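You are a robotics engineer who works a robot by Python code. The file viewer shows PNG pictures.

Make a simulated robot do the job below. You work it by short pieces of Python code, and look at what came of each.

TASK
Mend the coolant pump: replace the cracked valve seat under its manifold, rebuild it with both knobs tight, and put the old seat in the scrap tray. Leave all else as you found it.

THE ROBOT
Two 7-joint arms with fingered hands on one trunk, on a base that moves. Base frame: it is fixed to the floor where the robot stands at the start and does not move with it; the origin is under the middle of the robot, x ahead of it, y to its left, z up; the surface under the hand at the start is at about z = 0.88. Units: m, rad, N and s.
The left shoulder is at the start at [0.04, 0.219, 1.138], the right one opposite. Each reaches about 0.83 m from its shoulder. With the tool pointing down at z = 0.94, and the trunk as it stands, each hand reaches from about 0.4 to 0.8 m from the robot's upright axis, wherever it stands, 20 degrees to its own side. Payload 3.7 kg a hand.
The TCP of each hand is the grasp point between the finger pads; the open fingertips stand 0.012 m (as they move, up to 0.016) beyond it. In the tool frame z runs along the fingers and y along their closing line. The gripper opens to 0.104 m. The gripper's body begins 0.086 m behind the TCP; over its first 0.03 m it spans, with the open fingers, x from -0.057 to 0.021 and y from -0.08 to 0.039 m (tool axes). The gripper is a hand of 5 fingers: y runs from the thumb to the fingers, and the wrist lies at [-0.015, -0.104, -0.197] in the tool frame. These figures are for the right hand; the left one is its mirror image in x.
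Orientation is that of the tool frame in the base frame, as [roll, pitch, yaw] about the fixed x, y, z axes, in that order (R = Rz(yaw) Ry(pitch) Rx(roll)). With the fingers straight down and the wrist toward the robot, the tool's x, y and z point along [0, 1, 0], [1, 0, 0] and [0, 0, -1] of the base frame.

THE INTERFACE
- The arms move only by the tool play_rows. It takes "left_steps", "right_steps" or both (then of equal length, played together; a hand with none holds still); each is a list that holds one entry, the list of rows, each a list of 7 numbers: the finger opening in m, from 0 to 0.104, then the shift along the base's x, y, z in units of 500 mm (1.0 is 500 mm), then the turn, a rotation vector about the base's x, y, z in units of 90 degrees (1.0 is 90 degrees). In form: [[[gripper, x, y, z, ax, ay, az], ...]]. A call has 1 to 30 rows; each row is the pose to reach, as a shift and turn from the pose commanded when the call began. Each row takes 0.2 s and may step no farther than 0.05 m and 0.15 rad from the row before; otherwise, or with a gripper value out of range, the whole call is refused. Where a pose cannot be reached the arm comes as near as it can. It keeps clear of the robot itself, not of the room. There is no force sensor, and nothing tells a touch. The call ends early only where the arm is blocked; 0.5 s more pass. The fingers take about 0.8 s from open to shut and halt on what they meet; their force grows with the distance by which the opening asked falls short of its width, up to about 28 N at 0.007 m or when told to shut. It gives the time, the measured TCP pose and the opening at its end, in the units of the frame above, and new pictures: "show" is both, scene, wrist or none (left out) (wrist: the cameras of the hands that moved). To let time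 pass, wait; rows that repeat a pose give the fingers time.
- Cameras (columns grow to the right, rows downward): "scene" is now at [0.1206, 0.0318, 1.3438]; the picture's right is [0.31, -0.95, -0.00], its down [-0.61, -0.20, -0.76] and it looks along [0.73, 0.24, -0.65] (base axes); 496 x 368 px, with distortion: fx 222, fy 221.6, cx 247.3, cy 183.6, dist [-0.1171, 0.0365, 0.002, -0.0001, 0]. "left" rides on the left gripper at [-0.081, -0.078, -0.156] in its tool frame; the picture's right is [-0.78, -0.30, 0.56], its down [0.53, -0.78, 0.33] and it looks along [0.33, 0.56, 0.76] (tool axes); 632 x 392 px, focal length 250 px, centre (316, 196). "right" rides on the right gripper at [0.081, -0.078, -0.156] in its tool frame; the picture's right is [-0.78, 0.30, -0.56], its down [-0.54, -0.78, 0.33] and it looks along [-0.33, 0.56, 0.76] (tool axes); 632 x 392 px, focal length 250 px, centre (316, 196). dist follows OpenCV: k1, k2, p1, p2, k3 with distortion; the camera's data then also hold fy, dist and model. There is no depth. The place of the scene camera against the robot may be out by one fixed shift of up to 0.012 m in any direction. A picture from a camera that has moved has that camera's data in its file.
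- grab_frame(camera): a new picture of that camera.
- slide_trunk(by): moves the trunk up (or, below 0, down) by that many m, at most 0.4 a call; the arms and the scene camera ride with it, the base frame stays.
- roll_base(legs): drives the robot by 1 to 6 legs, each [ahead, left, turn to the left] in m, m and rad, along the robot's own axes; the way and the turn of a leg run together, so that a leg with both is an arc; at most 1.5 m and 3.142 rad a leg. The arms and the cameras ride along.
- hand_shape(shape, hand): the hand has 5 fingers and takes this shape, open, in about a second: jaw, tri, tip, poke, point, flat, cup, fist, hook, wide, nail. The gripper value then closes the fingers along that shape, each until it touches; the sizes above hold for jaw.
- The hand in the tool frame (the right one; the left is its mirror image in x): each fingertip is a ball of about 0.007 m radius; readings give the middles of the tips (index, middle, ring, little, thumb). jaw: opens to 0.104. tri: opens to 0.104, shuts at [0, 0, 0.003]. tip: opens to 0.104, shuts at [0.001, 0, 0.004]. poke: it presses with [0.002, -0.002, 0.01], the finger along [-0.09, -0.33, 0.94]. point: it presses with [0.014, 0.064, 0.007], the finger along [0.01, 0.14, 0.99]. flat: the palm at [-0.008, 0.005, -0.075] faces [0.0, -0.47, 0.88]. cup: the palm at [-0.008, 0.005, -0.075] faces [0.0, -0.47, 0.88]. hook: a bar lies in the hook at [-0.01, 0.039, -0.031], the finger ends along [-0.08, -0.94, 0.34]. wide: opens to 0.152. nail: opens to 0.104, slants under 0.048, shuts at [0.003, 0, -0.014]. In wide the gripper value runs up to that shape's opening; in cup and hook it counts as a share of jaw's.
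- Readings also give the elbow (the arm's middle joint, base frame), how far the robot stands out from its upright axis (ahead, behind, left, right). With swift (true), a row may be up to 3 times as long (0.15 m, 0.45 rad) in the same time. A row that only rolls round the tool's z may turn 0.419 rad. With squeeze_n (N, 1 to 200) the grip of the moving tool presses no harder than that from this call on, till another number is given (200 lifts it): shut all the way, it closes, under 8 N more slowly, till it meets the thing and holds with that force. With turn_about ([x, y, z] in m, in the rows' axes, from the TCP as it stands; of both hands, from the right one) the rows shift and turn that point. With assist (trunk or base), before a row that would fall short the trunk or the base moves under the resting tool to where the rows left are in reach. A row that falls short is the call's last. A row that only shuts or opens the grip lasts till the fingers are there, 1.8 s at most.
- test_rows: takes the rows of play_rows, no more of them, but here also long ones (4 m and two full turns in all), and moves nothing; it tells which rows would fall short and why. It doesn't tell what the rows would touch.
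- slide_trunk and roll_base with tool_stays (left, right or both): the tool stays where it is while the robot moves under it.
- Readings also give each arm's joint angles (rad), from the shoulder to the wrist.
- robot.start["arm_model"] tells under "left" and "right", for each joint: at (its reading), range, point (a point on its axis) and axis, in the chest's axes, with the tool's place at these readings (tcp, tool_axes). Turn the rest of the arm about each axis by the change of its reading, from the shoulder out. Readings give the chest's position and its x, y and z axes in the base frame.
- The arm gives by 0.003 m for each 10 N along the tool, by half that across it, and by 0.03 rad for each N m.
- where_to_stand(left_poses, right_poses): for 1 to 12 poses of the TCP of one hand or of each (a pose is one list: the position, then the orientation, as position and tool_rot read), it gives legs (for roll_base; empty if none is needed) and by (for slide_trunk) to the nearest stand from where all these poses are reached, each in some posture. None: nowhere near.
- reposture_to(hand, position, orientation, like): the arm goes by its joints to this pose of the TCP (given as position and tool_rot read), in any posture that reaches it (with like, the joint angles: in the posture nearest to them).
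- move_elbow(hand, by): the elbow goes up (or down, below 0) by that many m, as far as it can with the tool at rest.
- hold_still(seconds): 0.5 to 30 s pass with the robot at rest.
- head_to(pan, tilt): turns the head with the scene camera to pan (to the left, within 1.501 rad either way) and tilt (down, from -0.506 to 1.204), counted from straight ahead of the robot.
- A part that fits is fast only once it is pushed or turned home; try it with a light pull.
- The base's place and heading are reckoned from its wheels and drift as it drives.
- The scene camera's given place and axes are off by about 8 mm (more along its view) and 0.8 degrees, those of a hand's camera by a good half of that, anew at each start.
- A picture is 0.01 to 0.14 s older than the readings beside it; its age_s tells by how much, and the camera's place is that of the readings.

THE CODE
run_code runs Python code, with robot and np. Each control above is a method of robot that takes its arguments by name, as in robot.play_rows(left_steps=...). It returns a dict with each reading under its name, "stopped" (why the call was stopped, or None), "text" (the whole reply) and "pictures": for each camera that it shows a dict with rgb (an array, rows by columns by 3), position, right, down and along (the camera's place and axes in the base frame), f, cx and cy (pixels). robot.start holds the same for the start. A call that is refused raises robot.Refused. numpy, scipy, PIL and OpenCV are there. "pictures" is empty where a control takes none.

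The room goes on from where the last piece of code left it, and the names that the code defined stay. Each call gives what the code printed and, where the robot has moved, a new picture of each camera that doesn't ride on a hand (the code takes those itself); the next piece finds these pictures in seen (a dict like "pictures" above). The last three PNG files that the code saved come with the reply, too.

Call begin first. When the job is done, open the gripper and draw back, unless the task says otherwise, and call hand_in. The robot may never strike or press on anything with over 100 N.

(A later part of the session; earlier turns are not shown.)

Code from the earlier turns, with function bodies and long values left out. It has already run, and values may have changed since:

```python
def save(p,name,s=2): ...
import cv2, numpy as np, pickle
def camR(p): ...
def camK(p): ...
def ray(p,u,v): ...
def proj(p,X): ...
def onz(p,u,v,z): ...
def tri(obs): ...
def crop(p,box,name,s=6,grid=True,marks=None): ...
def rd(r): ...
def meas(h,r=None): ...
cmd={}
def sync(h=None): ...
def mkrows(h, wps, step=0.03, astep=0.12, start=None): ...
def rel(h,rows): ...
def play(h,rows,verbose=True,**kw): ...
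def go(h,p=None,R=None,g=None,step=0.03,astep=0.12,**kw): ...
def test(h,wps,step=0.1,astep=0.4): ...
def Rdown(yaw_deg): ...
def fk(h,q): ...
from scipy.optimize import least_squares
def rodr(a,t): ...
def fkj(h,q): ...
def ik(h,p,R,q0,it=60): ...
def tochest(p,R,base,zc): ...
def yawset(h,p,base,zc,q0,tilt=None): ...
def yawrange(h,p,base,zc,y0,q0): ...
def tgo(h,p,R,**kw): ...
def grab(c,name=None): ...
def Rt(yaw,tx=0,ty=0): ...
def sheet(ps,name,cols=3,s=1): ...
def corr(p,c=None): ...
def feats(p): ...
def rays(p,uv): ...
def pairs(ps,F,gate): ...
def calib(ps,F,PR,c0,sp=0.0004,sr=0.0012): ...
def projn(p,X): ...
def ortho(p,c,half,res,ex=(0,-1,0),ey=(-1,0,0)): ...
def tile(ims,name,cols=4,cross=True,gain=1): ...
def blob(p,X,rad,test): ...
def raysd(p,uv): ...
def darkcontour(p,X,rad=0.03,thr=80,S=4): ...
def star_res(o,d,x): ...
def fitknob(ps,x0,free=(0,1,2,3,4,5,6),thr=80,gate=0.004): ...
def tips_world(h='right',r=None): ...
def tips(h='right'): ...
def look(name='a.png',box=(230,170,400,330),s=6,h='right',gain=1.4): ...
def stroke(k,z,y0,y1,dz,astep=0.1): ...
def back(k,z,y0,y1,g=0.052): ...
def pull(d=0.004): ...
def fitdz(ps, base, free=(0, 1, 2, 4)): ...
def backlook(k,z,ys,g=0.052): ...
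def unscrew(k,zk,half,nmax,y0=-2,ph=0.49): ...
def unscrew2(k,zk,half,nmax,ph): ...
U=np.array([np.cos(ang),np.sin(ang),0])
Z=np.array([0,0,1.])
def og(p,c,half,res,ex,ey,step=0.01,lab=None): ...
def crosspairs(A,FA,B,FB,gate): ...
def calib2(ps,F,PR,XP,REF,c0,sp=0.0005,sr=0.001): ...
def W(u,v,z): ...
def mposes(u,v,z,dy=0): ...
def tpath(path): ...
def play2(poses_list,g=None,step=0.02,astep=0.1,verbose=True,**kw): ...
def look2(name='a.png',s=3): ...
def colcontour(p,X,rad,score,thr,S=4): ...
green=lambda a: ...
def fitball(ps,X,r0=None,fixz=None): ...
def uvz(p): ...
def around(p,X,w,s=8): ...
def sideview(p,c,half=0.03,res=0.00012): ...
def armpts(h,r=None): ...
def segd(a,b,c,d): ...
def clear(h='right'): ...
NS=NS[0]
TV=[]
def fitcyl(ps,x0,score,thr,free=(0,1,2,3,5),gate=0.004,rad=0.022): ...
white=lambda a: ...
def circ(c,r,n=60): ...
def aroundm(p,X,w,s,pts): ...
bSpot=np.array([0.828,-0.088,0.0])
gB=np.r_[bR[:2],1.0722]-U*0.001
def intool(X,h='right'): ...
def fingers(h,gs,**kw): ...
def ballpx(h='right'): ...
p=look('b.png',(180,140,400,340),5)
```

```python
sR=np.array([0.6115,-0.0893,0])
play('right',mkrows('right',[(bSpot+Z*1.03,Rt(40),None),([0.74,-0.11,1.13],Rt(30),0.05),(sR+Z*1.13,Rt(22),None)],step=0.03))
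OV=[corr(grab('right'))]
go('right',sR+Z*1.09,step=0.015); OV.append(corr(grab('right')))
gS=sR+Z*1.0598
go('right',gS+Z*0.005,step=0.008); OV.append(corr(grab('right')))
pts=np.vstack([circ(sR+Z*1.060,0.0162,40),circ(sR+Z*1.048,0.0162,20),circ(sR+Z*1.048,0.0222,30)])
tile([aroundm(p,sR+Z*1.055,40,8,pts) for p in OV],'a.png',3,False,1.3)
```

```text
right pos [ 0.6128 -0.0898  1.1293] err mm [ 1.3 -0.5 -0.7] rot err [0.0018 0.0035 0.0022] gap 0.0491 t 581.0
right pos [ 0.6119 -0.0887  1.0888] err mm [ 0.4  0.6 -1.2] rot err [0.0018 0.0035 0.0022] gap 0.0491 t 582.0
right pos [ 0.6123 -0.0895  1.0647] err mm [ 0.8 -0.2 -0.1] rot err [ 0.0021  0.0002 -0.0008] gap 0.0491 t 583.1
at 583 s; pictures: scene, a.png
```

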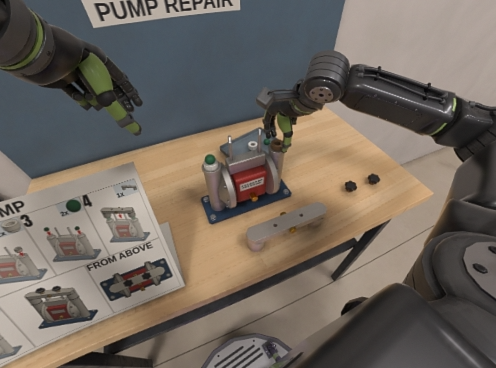

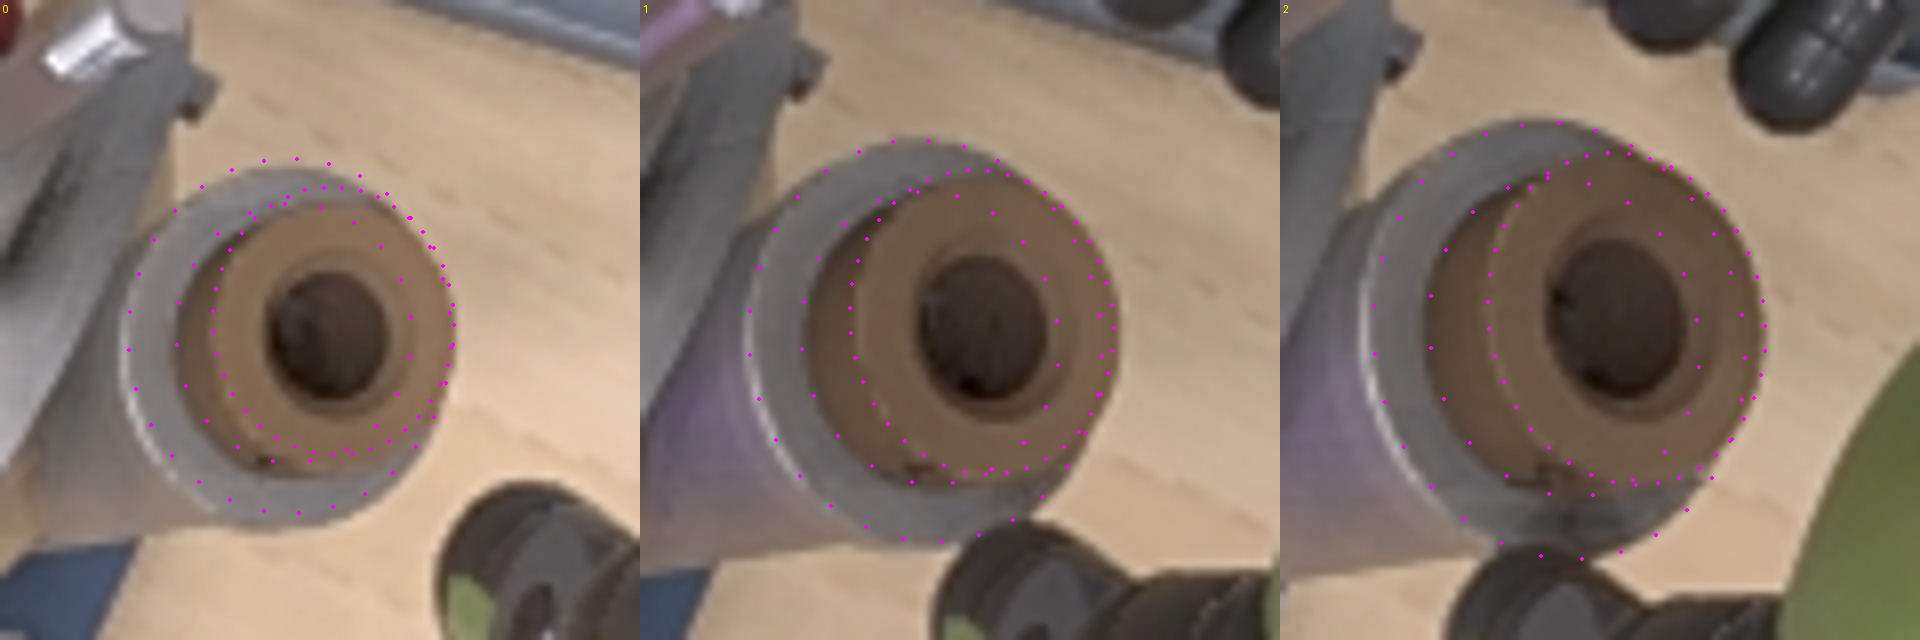

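```python
gS=sR+Z*1.0598-U*0.0008
go('right',gS,step=0.003)
fingers('right',(0.042,0.037),squeeze_n=14); fingers('right',(0.03,0.0)); print(tips())
pS0=look('a.png')
for dz in (0.003,0.006,0.010):
    go('right',gS+Z*dz,step=0.0015); print(tips())
pS1=look('b.png')
```

```text
right pos [ 0.611  -0.0888  1.0593] err mm [ 0.2419  0.7994 -0.5   ] rot err [0.0013 0.0022 0.0022] gap 0.0491 t 583.8
right pos [ 0.6113 -0.0888  1.0596] err mm [ 0.5419  0.7994 -0.2   ] rot err [0.0016 0.0013 0.0012] gap 0.0391 t 585.2
right pos [ 0.611  -0.0886  1.0595] err mm [ 0.2419  0.9994 -0.3   ] rot err [-0.0006  0.0015  0.0012] gap 0.0303 t 586.7
[[8.0, 21.6, 2.8], [-9.0, 21.0, 2.7], [-0.4, -20.2, 1.6]]
right pos [ 0.6113 -0.0896  1.0613] err mm [ 0.5419 -0.0006 -1.5   ] rot err [ 0.0029  0.0007 -0.0028] gap 0.03 t 587.4
[[8.0, 21.6, 2.8], [-9.0, 21.0, 2.7], [-0.4, -20.2, 1.6]]
right pos [ 0.6114 -0.0893  1.0653] err mm [ 0.6419  0.2994 -0.5   ] rot err [0.0016 0.0013 0.0002] gap 0.03 t 588.1
[[8.0, 21.6, 2.8], [-9.0, 21.0, 2.7], [-0.4, -20.2, 1.6]]
right pos [ 0.6103 -0.0886  1.0705] err mm [-0.4581  0.9994  0.7   ] rot err [ 0.0016  0.0013 -0.0008] gap 0.03 t 589.1
[[8.0, 21.6, 2.8], [-9.0, 21.0, 2.7], [-0.4, -20.2, 1.6]]
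at 589 s; pictures: scene, a.png, b.png
```

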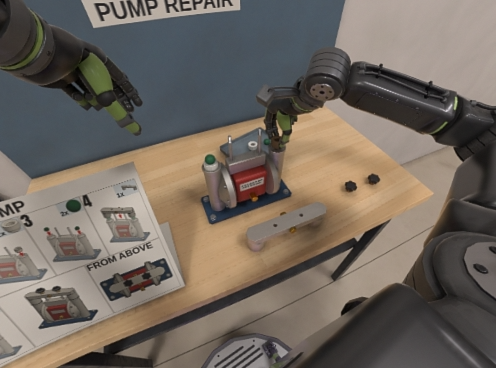

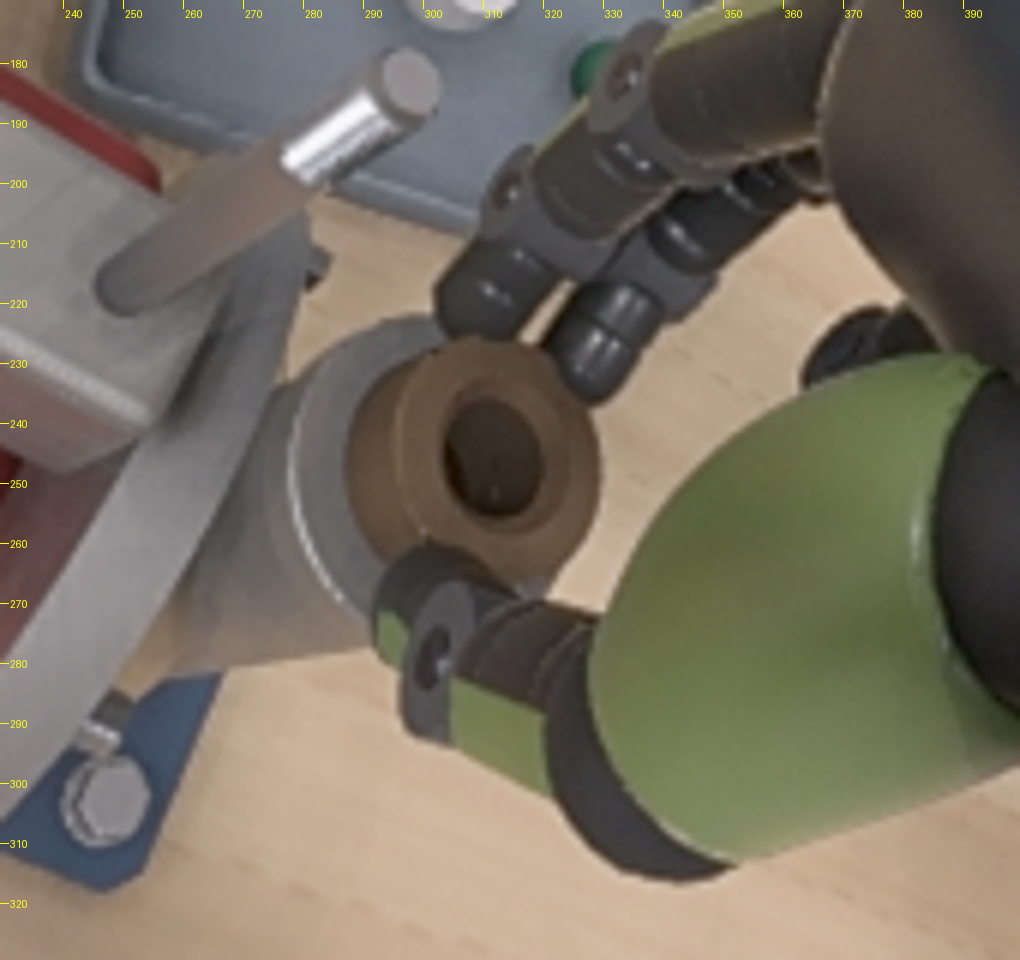

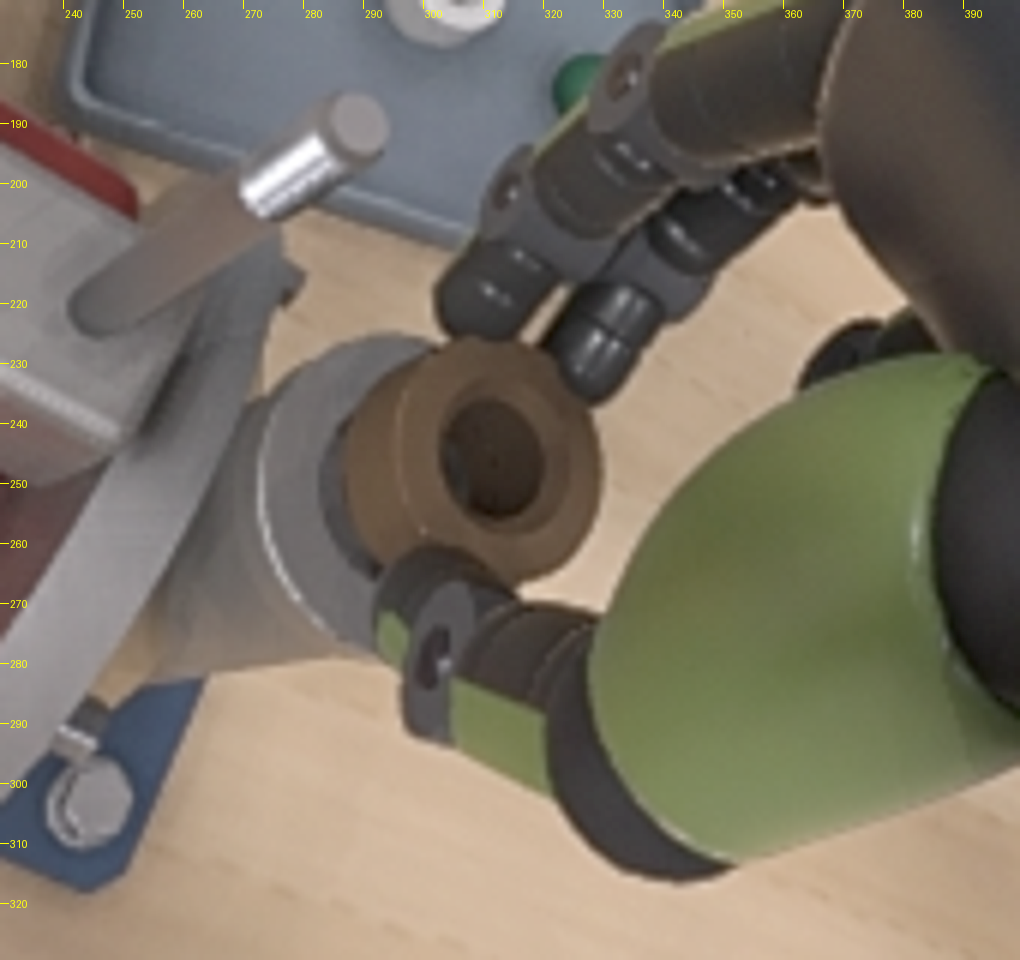

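```python
go('right',gS+Z*0.02,step=0.004); pS2=corr(grab('right'))
go('right',gS+Z*0.06,step=0.015); pS3=look('a.png')
crop(grab('scene'),(250,90,310,160),'b.png',12)
oS=np.array([0.69,-0.24,0])
play('right',mkrows('right',[(oS+Z*1.12,None,None),(oS+Z*0.93,None,None)],step=0.025))
go('right',oS+Z*0.909,step=0.006)
for z in (0.907,0.9055,0.904,0.9025,0.901):
    go('right',oS+Z*z)
    if meas('right')[0][2]-z>0.0013: break
look('c.png')
```

```text
right pos [ 0.6104 -0.0894  1.0792] err mm [-0.3581  0.1994 -0.6   ] rot err [ 0.0016  0.0013 -0.0008] gap 0.03 t 590.0
right pos [ 0.6102 -0.088   1.1191] err mm [-0.5581  1.5994 -0.7   ] rot err [-0.0002  0.0005  0.0022] gap 0.03 t 591.2
right pos [ 0.6897 -0.2388  0.9309] err mm [-0.3  1.2  0.9] rot err [-0.001   0.0024  0.0022] gap 0.0299 t 594.7
right pos [ 0.6901 -0.2407  0.91  ] err mm [ 0.1 -0.7  1. ] rot err [-0.001   0.0024  0.0022] gap 0.0292 t 595.8
right pos [ 0.6908 -0.2414  0.9079] err mm [ 0.8 -1.4  0.9] rot err [0.0022 0.0026 0.0002] gap 0.0292 t 596.5
right pos [ 0.6899 -0.2398  0.9047] err mm [-0.1  0.2 -0.8] rot err [0.003  0.0006 0.0022] gap 0.0292 t 597.1
right pos [ 0.6906 -0.2395  0.9044] err mm [0.6 0.5 0.4] rot err [ 0.0016  0.0013 -0.0008] gap 0.0292 t 597.6
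right pos [ 0.6906 -0.2385  0.9026] err mm [0.6 1.5 0.1] rot err [0.0039 0.0011 0.0022] gap 0.0292 t 598.3
right pos [ 0.6903 -0.2386  0.9022] err mm [0.3 1.4 1.2] rot err [0.0043 0.     0.0022] gap 0.0293 t 598.7
at 599 s; pictures: scene, a.png, b.png, c.png
```

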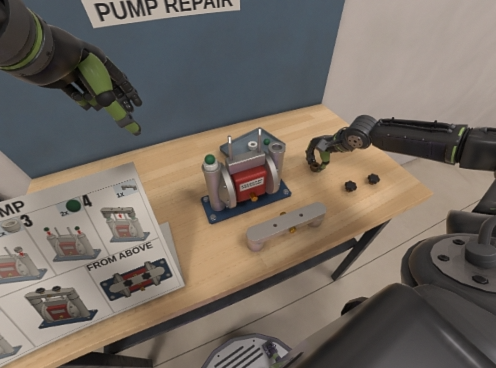

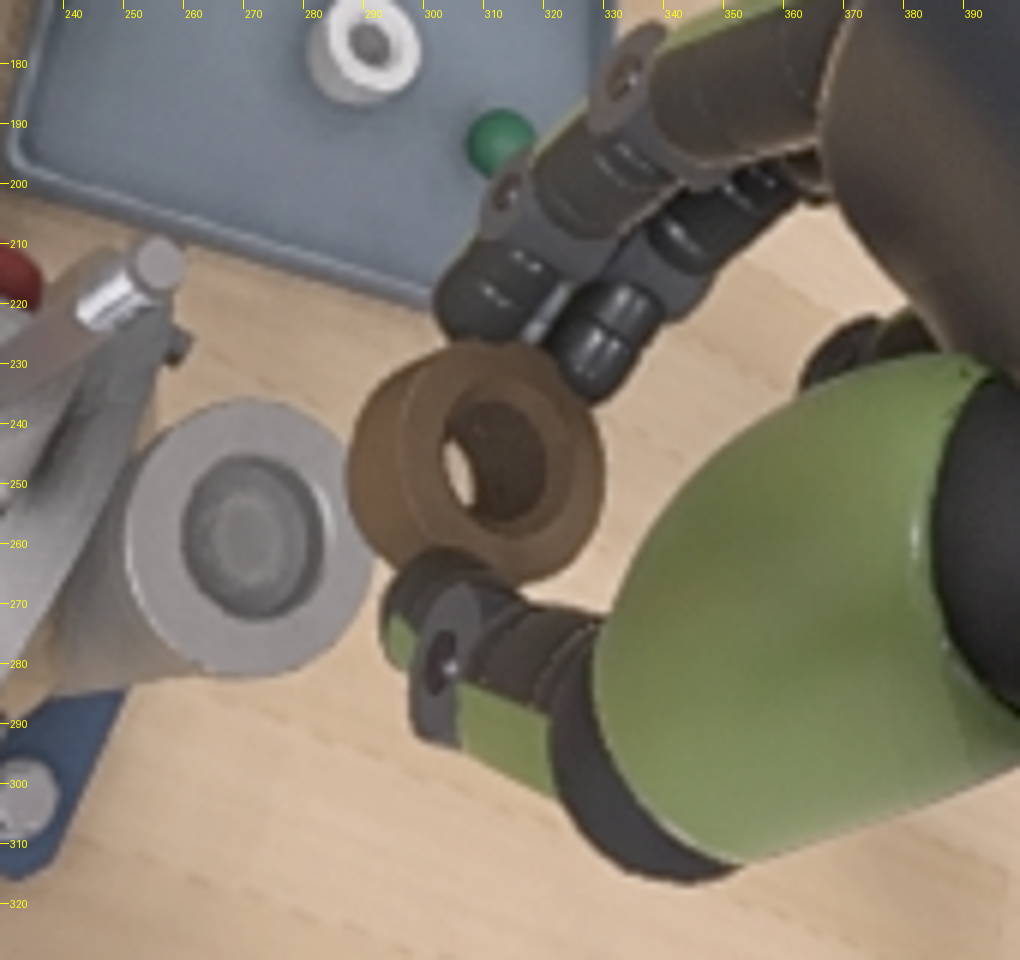

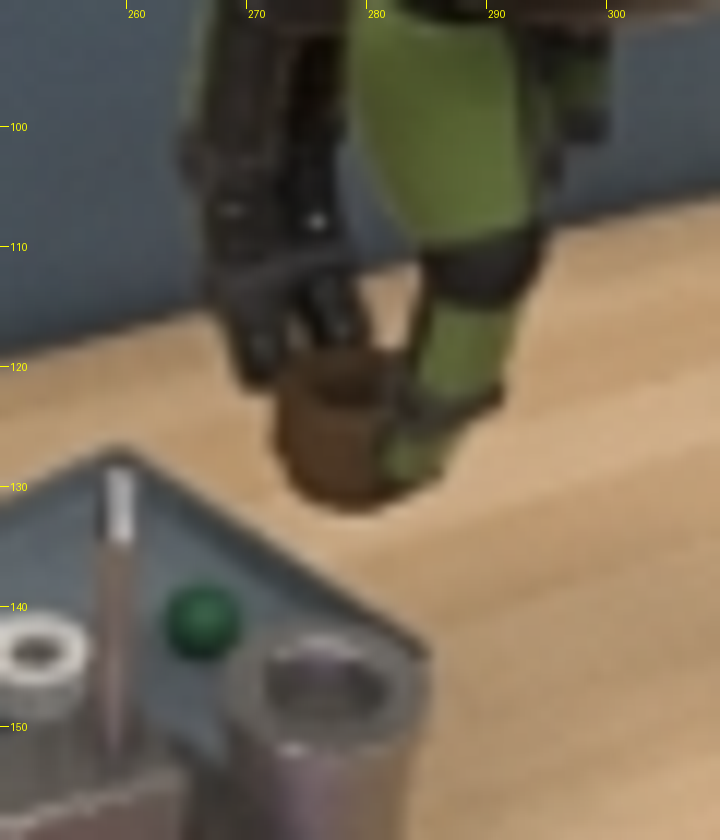

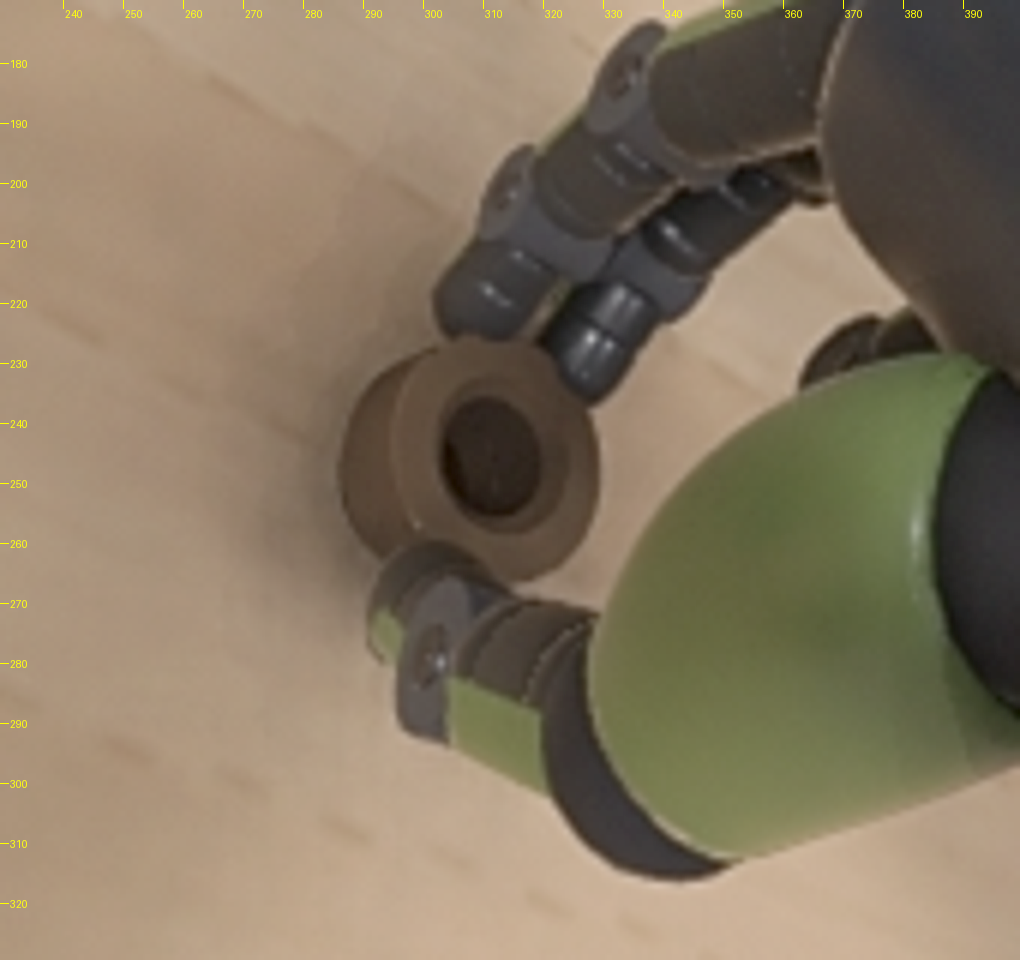

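```python
go('right',oS+Z*0.8998); go('right',oS+Z*0.902)
fingers('right',(0.026,0.031,0.036,0.042,0.05))
go('right',oS+Z*0.96,step=0.015); look('b.png')
nS=np.array([0.8055,-0.0350,0]); YN=45
play('right',mkrows('right',[(oS+Z*1.03,None,None),([0.80,-0.10,1.03],Rt(YN),None),(nS+Z*0.99,None,None)],step=0.03))
go('right',nS+Z*0.94,step=0.015); clear(); a=corr(grab('right'))
go('right',nS+Z*0.915,step=0.008); clear(); b=corr(grab('right'))
x,e,n_=fitcyl([a,b],[nS[0],nS[1],0.908,0.896,0,0.0163,0],white,0.0,free=(0,1)); print(x,e)
pts=np.vstack([circ(nS+Z*0.908,0.0162,40),circ(nS+Z*0.896,0.0162,20)])
tile([aroundm(p,nS+Z*0.905,50,8,pts) for p in (a,b)],'a.png',2,False,1.3)
```

```text
right pos [ 0.6903 -0.241   0.9025] err mm [ 0.3 -1.   2.7] rot err [ 0.0032 -0.0026  0.0012] gap 0.0293 t 599.1
right pos [ 0.6899 -0.2411  0.9028] err mm [-0.1 -1.1  0.8] rot err [ 0.0028 -0.0017  0.0002] gap 0.0293 t 599.4
right pos [ 0.6899 -0.241   0.9021] err mm [-0.1 -1.   0.1] rot err [0.0021 0.0002 0.0002] gap 0.0492 t 601.2
right pos [ 0.6896 -0.24    0.9603] err mm [-0.4  0.   0.3] rot err [ 0.0011 -0.0002 -0.0008] gap 0.0501 t 602.5
right pos [ 0.8058 -0.0362  0.9891] err mm [ 0.3 -1.2 -0.9] rot err [-0.0011 -0.0003 -0.0002] gap 0.0501 t 605.5
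right pos [ 0.8043 -0.0345  0.9388] err mm [-1.2  0.5 -1.2] rot err [-0.0011 -0.0003 -0.0002] gap 0.0501 t 606.8
   elbow [ 0.4881 -0.2702  1.1475] wrist [ 0.7398 -0.1194  1.1384] {'studR': (np.float64(0.144), np.float64(0.167), np.float64(0.1)), 'towR': (np.float64(0.117), np.float64(0.148), np.float64(0.101))}
right pos [ 0.8059 -0.0352  0.9144] err mm [ 0.4 -0.2 -0.6] rot err [-0.0018 -0.001  -0.0012] gap 0.0501 t 607.9
   elbow [ 0.4868 -0.2655  1.1368] wrist [ 0.741  -0.1206  1.114 ] {'studR': (np.float64(0.141), np.float64(0.168), np.float64(0.101)), 'towR': (np.float64(0.105), np.float64(0.141), np.float64(0.099))}
numpy/_core/fromnumeric.py:3860: RuntimeWarning: Mean of empty slice.
  return _methods._mean(a, axis=axis, dtype=dtype,
numpy/_core/_methods.py:144: RuntimeWarning: invalid value encountered in scalar divide
  ret = ret.dtype.type(ret / rcount)
[ 0.8055 -0.035   0.908   0.896   0.      0.0163  0.    ] nan
at 608 s; pictures: scene, b.png, a.png
```

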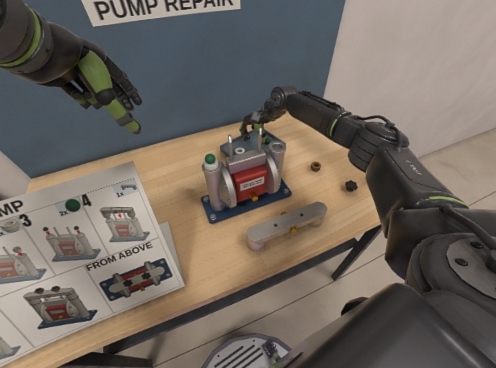

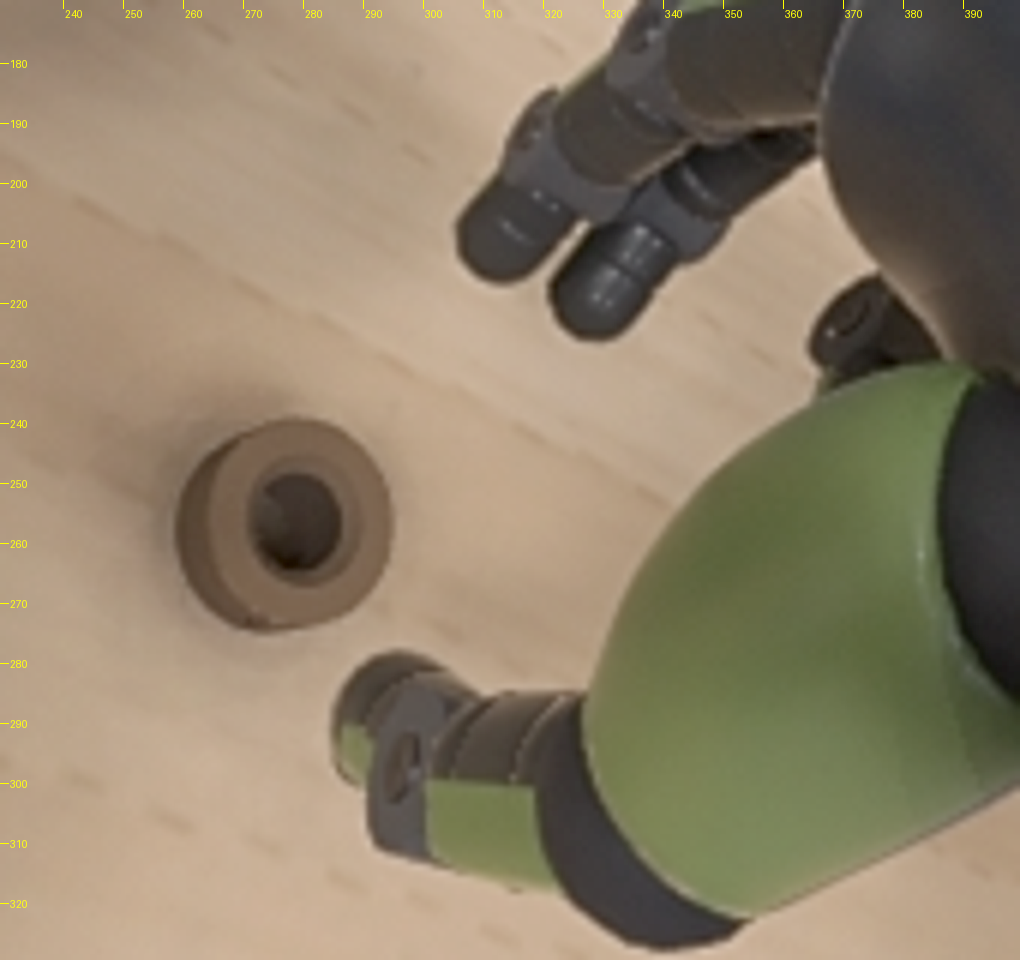

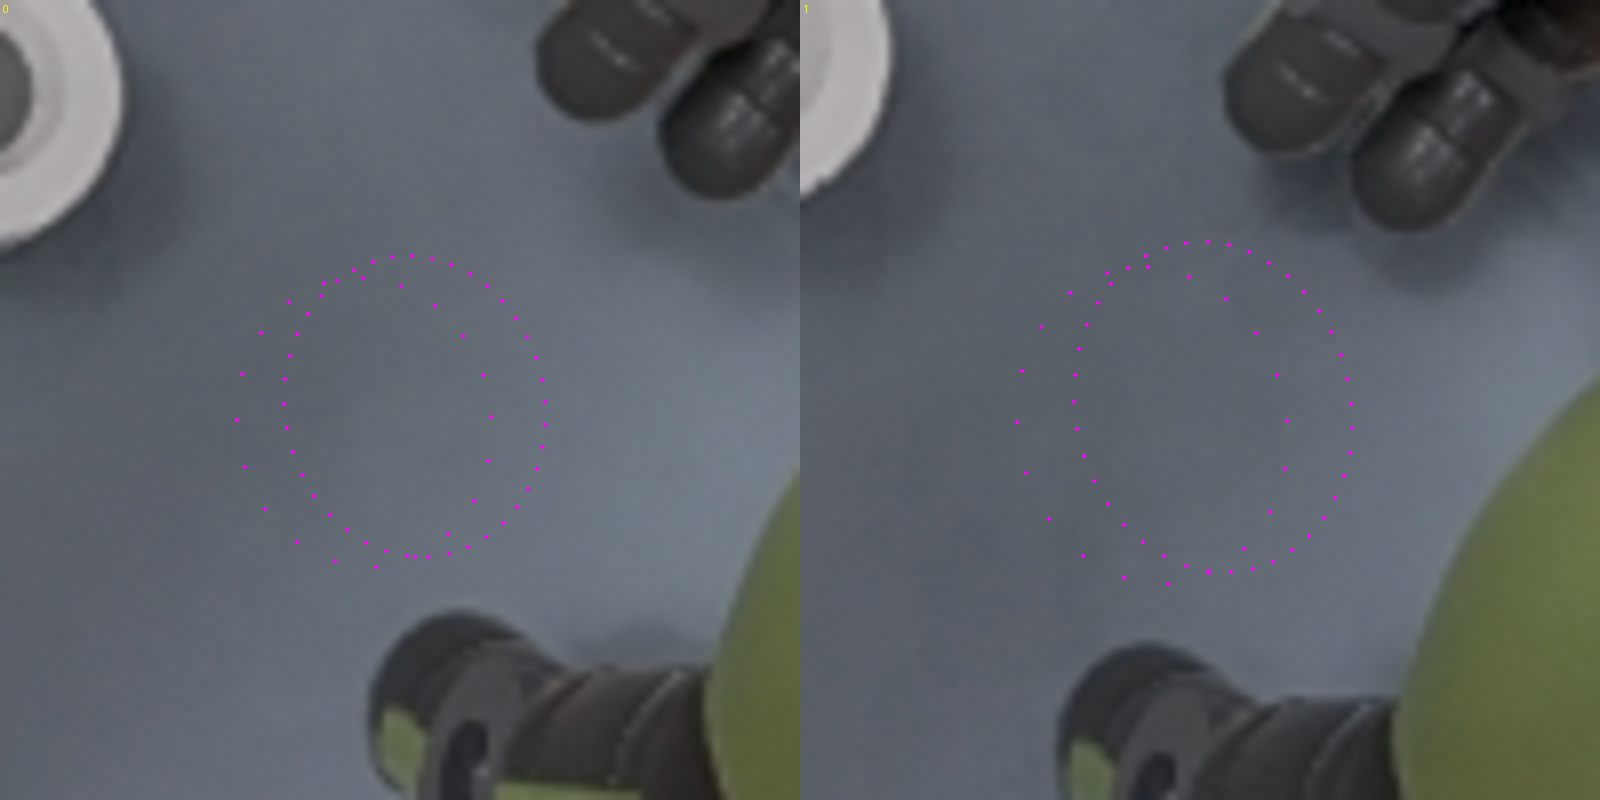

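```python
save(a,'b.png',2)
go('right',nS+Z*1.0,step=0.015)
c=corr(grab('right'))
tile([og(p,[NS[0],NS[1],0.90],0.14,0.0005,(0,-1,0),(-1,0,0),0.02) for p in (TV[1],a,c)],'a.png',3)
crop(grab('scene'),(200,100,320,190),'c.png',9)
```

```text
right pos [ 0.8067 -0.034   1.0009] err mm [1.2 1.  0.9] rot err [-0.0018 -0.001  -0.0012] gap 0.0501 t 609.6
at 610 s; pictures: scene, b.png, a.png, c.png
```

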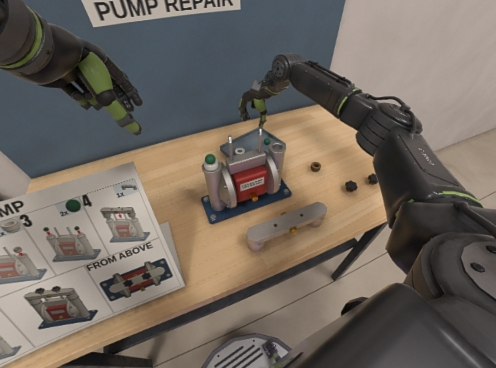

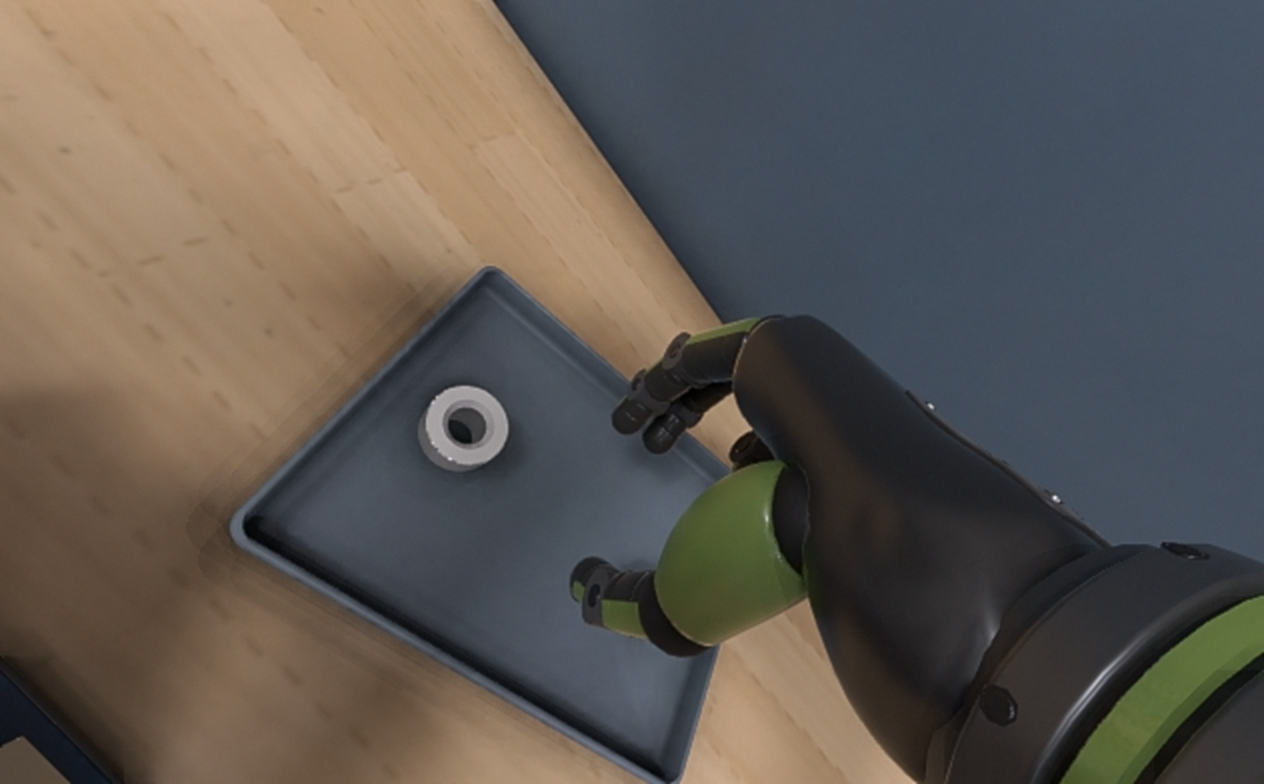

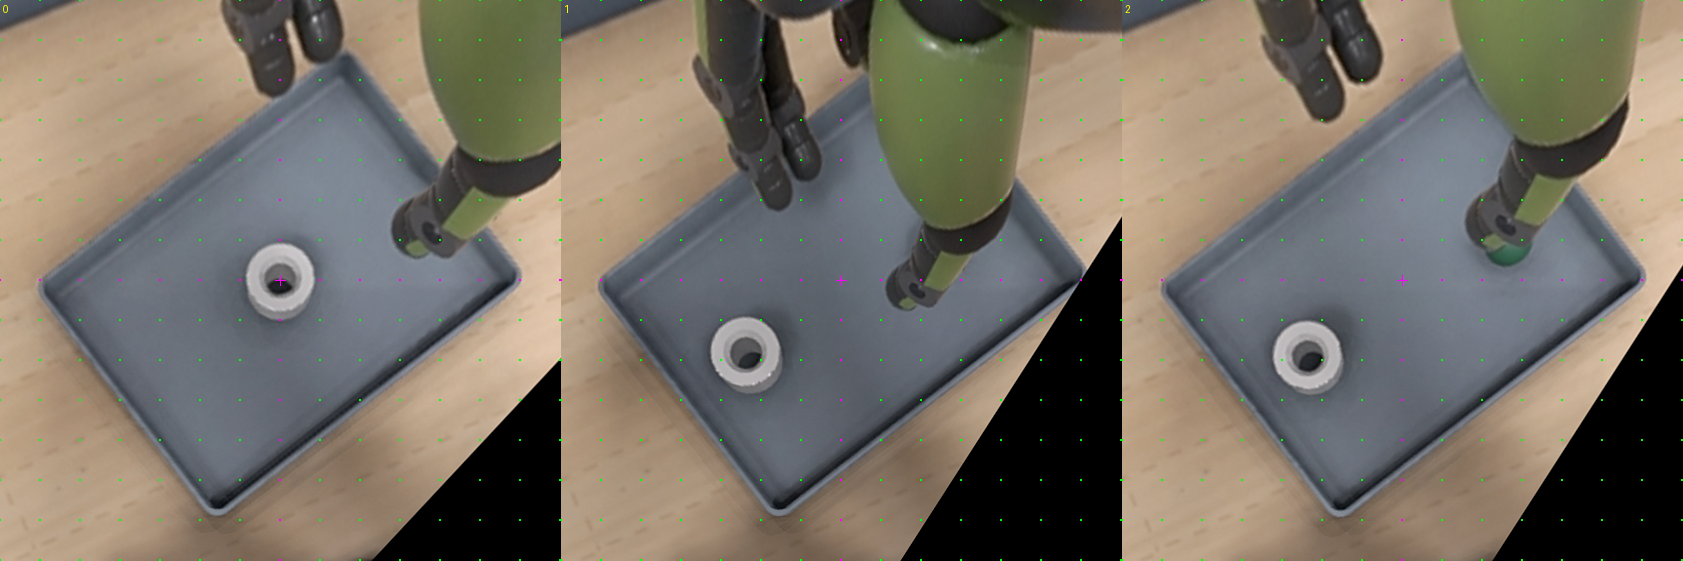

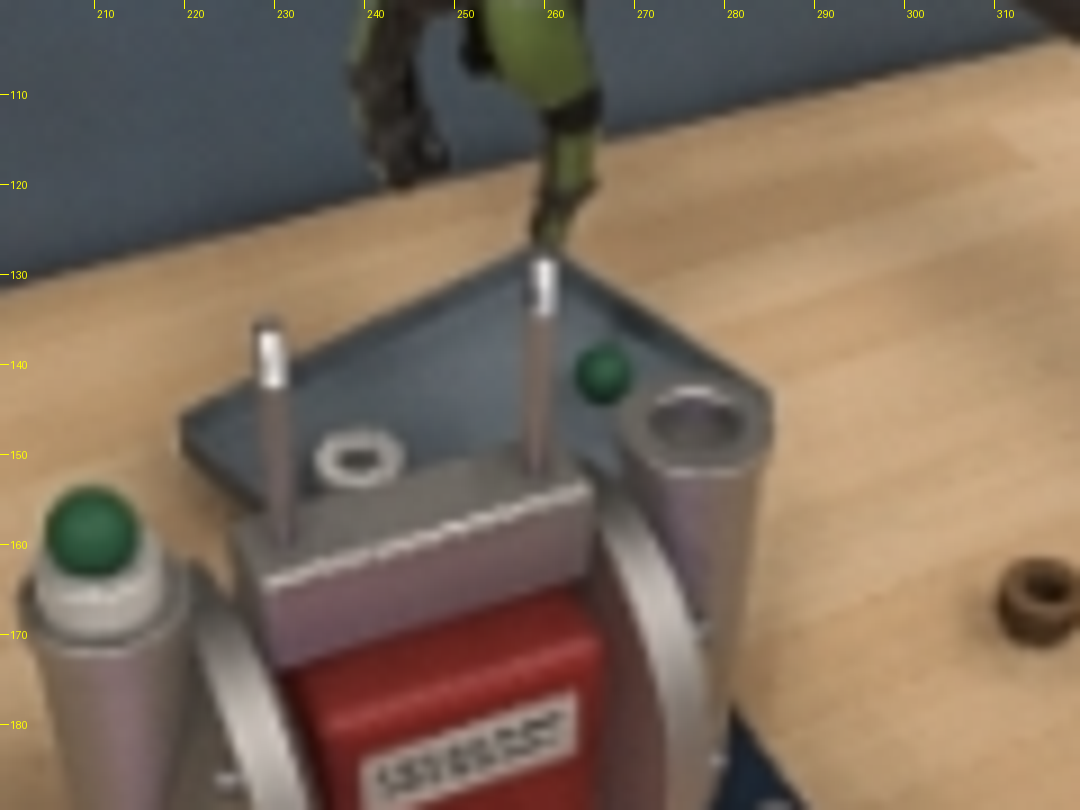

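```python
x,e,n_=fitcyl([a,b,c],[0.769,0.012,0.908,0.896,0,0.0163,0],white,0.0,free=(0,1),gate=0.007); print(x,e,n_)
nS=np.r_[x[:2],0]; YN=55
print(test('right',[(nS+Z*1.0,Rt(YN),None),(nS+Z*0.905,None,None)])[:120])
go('right',nS+Z*1.0,Rt(YN),step=0.02)
r=rd(robot.move_elbow(hand='right',by=0.07)); clear(); print(meas('right')[0],r['right_joint angles'])
def findseat(guess):
    p=corr(grab('right')); x,e,n_=fitcyl([p],[guess[0],guess[1],0.908,0.896,0,0.0163,0],white,0.0,free=(0,1)); print('seat',x[:2],e,n_); return p,x,n_
p1,x1,n1=findseat(nS)
go('right',nS+Z*0.945,step=0.015); clear()
p2,x2,n2=findseat(nS)
pts=np.vstack([circ(nS+Z*0.908,0.0162,40),circ(nS+Z*0.896,0.0162,20)])
tile([aroundm(p,nS+Z*0.905,50,8,pts) for p in (p1,p2)],'a.png',2,False,1.3)
crop(grab('scene'),(180,60,380,220),'c.png',6)
```

```text
[0.7669 0.011  0.908  0.896  0.     0.0163 0.    ] 0.35 210
every row is in reach
right fingertips at the last pose, as now bent (base frame): [[0.778, 0.042, 0.902], [0.793, 0.032
right pos [0.7664 0.011  0.9984] err mm [-0.5156 -0.0325 -1.6   ] rot err [-0.0047 -0.0004 -0.0007] gap 0.0501 t 610.9
   elbow [ 0.4947 -0.2715  1.2347] wrist [ 0.7162 -0.0823  1.1987] {'studR': (np.float64(0.142), np.float64(0.147), np.float64(0.082)), 'towR': (np.float64(0.152), np.float64(0.157), np.float64(0.127))}
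[0.7667 0.0113 0.9983] [1.628, 0.871, -1.778, 1.117, 1.824, -0.808, -0.25]
seat [0.7669 0.011 ] nan 0
right pos [0.7676 0.011  0.9439] err mm [ 0.6844 -0.0325 -1.1   ] rot err [-0.0013  0.0009 -0.0037] gap 0.0501 t 613.7
   elbow [ 0.4961 -0.2652  1.2081] wrist [ 0.7165 -0.0821  1.1442] {'studR': (np.float64(0.117), np.float64(0.133), np.float64(0.074)), 'towR': (np.float64(0.11), np.float64(0.128), np.float64(0.099))}
seat [0.7669 0.011 ] nan 0
at 614 s; pictures: scene, a.png, c.png
```

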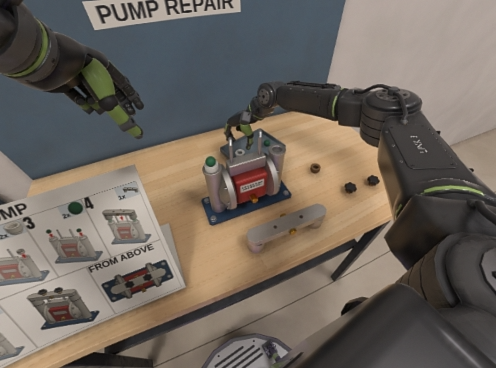

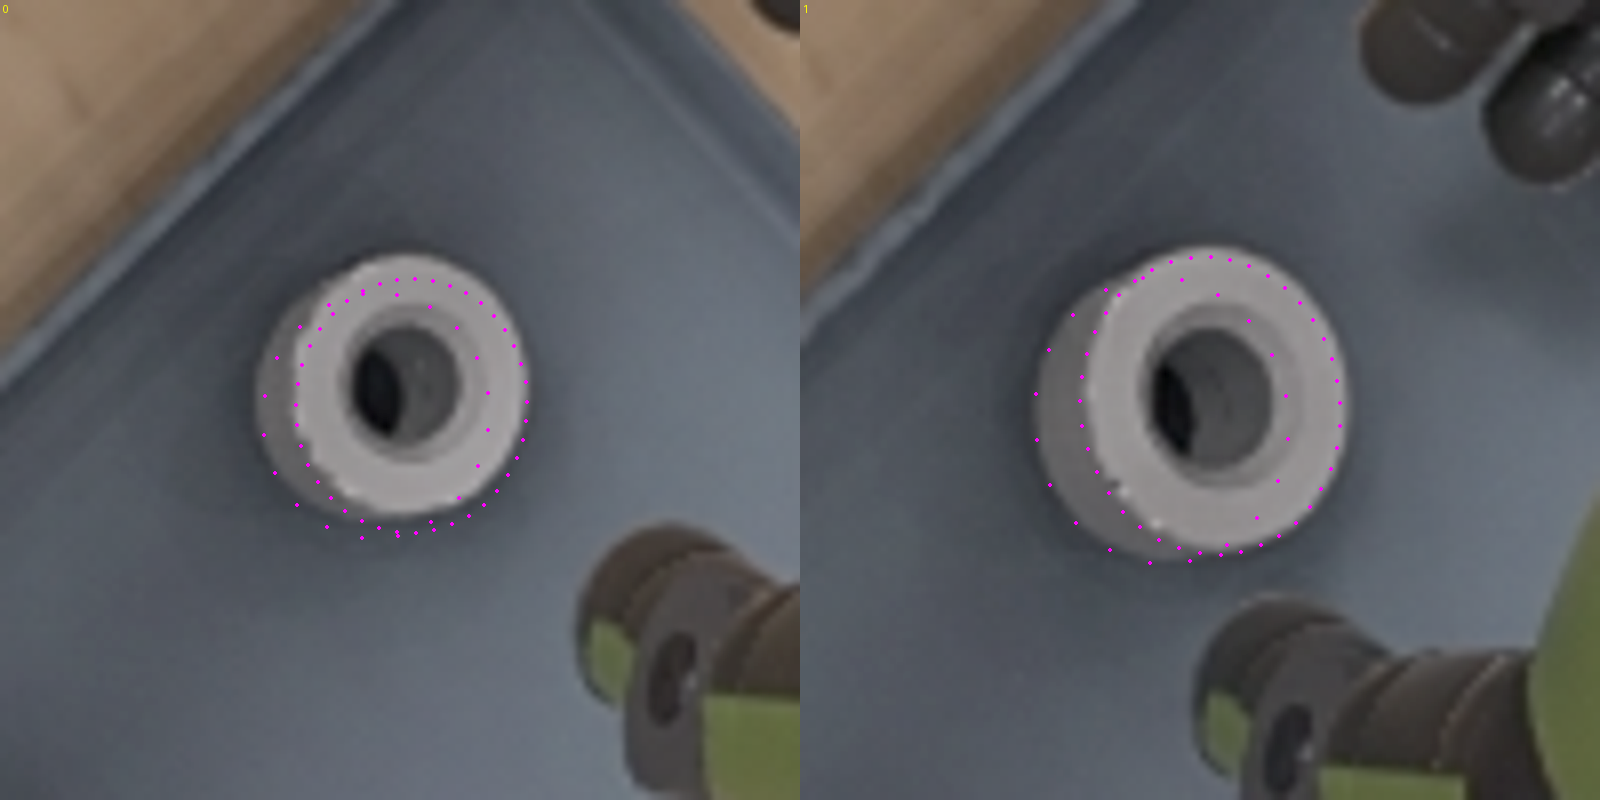

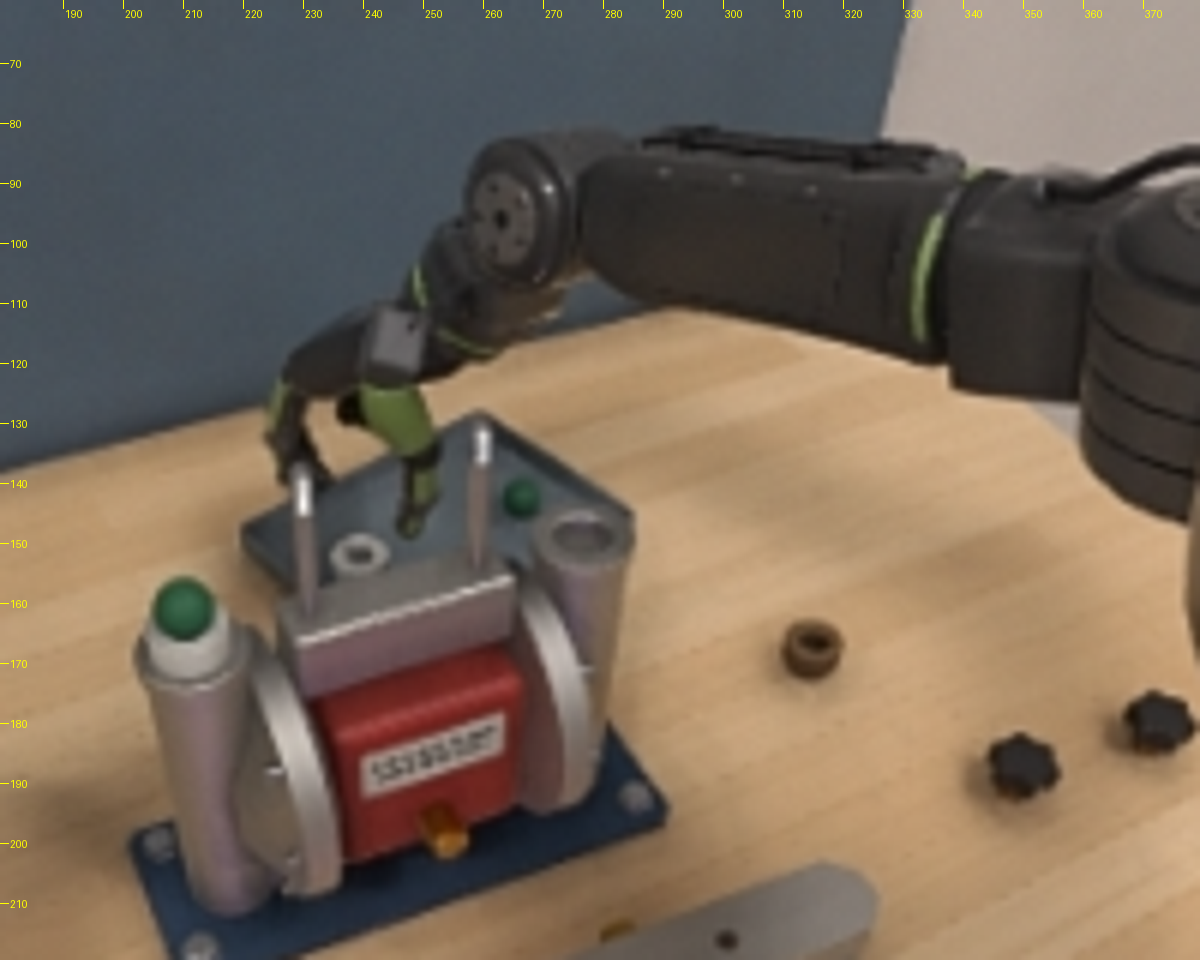

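```python
def colcontour(p,X,rad,score,thr,S=4):
    uv=projn(p,X); dist=np.linalg.norm(np.array(X)-p['position']); w=int(rad/dist*p['f']*2.2)
    x0,y0=max(0,int(uv[0])-w),max(0,int(uv[1])-w); g=score(p['rgb'][y0:int(uv[1])+w,x0:int(uv[0])+w].astype(np.float32))
    if g.size==0: return None
    g=cv2.resize(g,None,fx=S,fy=S,interpolation=cv2.INTER_CUBIC); m=(g>thr).astype(np.uint8)
    cs,_=cv2.findContours(m,cv2.RETR_EXTERNAL,cv2.CHAIN_APPROX_NONE)
    cs=[c for c in cs if len(c)>=40]
    if not cs: return None
    q=tuple(float(v) for v in (uv-[x0,y0]+.5)*S-.5)
    c=max(cs,key=lambda c:cv2.pointPolygonTest(c,q,True))
    return (c[:,0,:].astype(float)[::2]+.5)/S-.5+[x0,y0]
for p in (p1,p2): print(fitcyl([p],[nS[0],nS[1],0.908,0.896,0,0.0163,0],white,0.0,free=(0,1)))
nS=np.r_[fitcyl([p2,c,a],[nS[0],nS[1],0.908,0.896,0,0.0163,0],white,0.0,free=(0,1))[0][:2],0]; print(nS)
yh=Rt(YN).apply([0,1,0])
go('right',nS+Z*0.92-yh*0.0008,step=0.008); clear()
p3,x3,n3=findseat(nS); print(intool([x3[0],x3[1],0.908]))
go('right',nS+Z*0.9078-yh*0.0008,step=0.004); clear()
p3,x3,n3=findseat(nS); print(intool([x3[0],x3[1],0.908]))
look('a.png')
crop(grab('scene'),(180,60,380,220),'c.png',6)
```

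```text
(array([0.7672, 0.0141, 0.908 , 0.896 , 0.    , 0.0163, 0.    ]), 0.37, 195)
(array([0.768 , 0.0119, 0.908 , 0.896 , 0.    , 0.0163, 0.    ]), 0.34, 224)
[0.7675 0.0114 0.    ]
right pos [0.7681 0.0102 0.92  ] err mm [ 1.0769 -0.5776  0.    ] rot err [-0.0003  0.0002 -0.0037] gap 0.0501 t 614.9
   elbow [ 0.4961 -0.2606  1.1949] wrist [ 0.7166 -0.0823  1.119 ] {'studR': (np.float64(0.111), np.float64(0.13), np.float64(0.074)), 'towR': (np.float64(0.093), np.float64(0.116), np.float64(0.094))}
seat [0.7675 0.0126] 0.21 245
[ 1.8642  1.5973 11.9994]
right pos [0.7675 0.0112 0.9073] err mm [ 0.4769  0.4224 -0.5   ] rot err [-0.0013  0.0009 -0.0037] gap 0.0501 t 616.2
   elbow [ 0.4959 -0.2581  1.188 ] wrist [ 0.7167 -0.0828  1.1065] {'studR': (np.float64(0.109), np.float64(0.13), np.float64(0.074)), 'towR': (np.float64(0.085), np.float64(0.112), np.float64(0.095))}
seat [0.7655 0.012 ] 0.27 261
[ 2.0519 -0.5029 -0.6992]
at 616 s; pictures: scene, a.png, c.png
```

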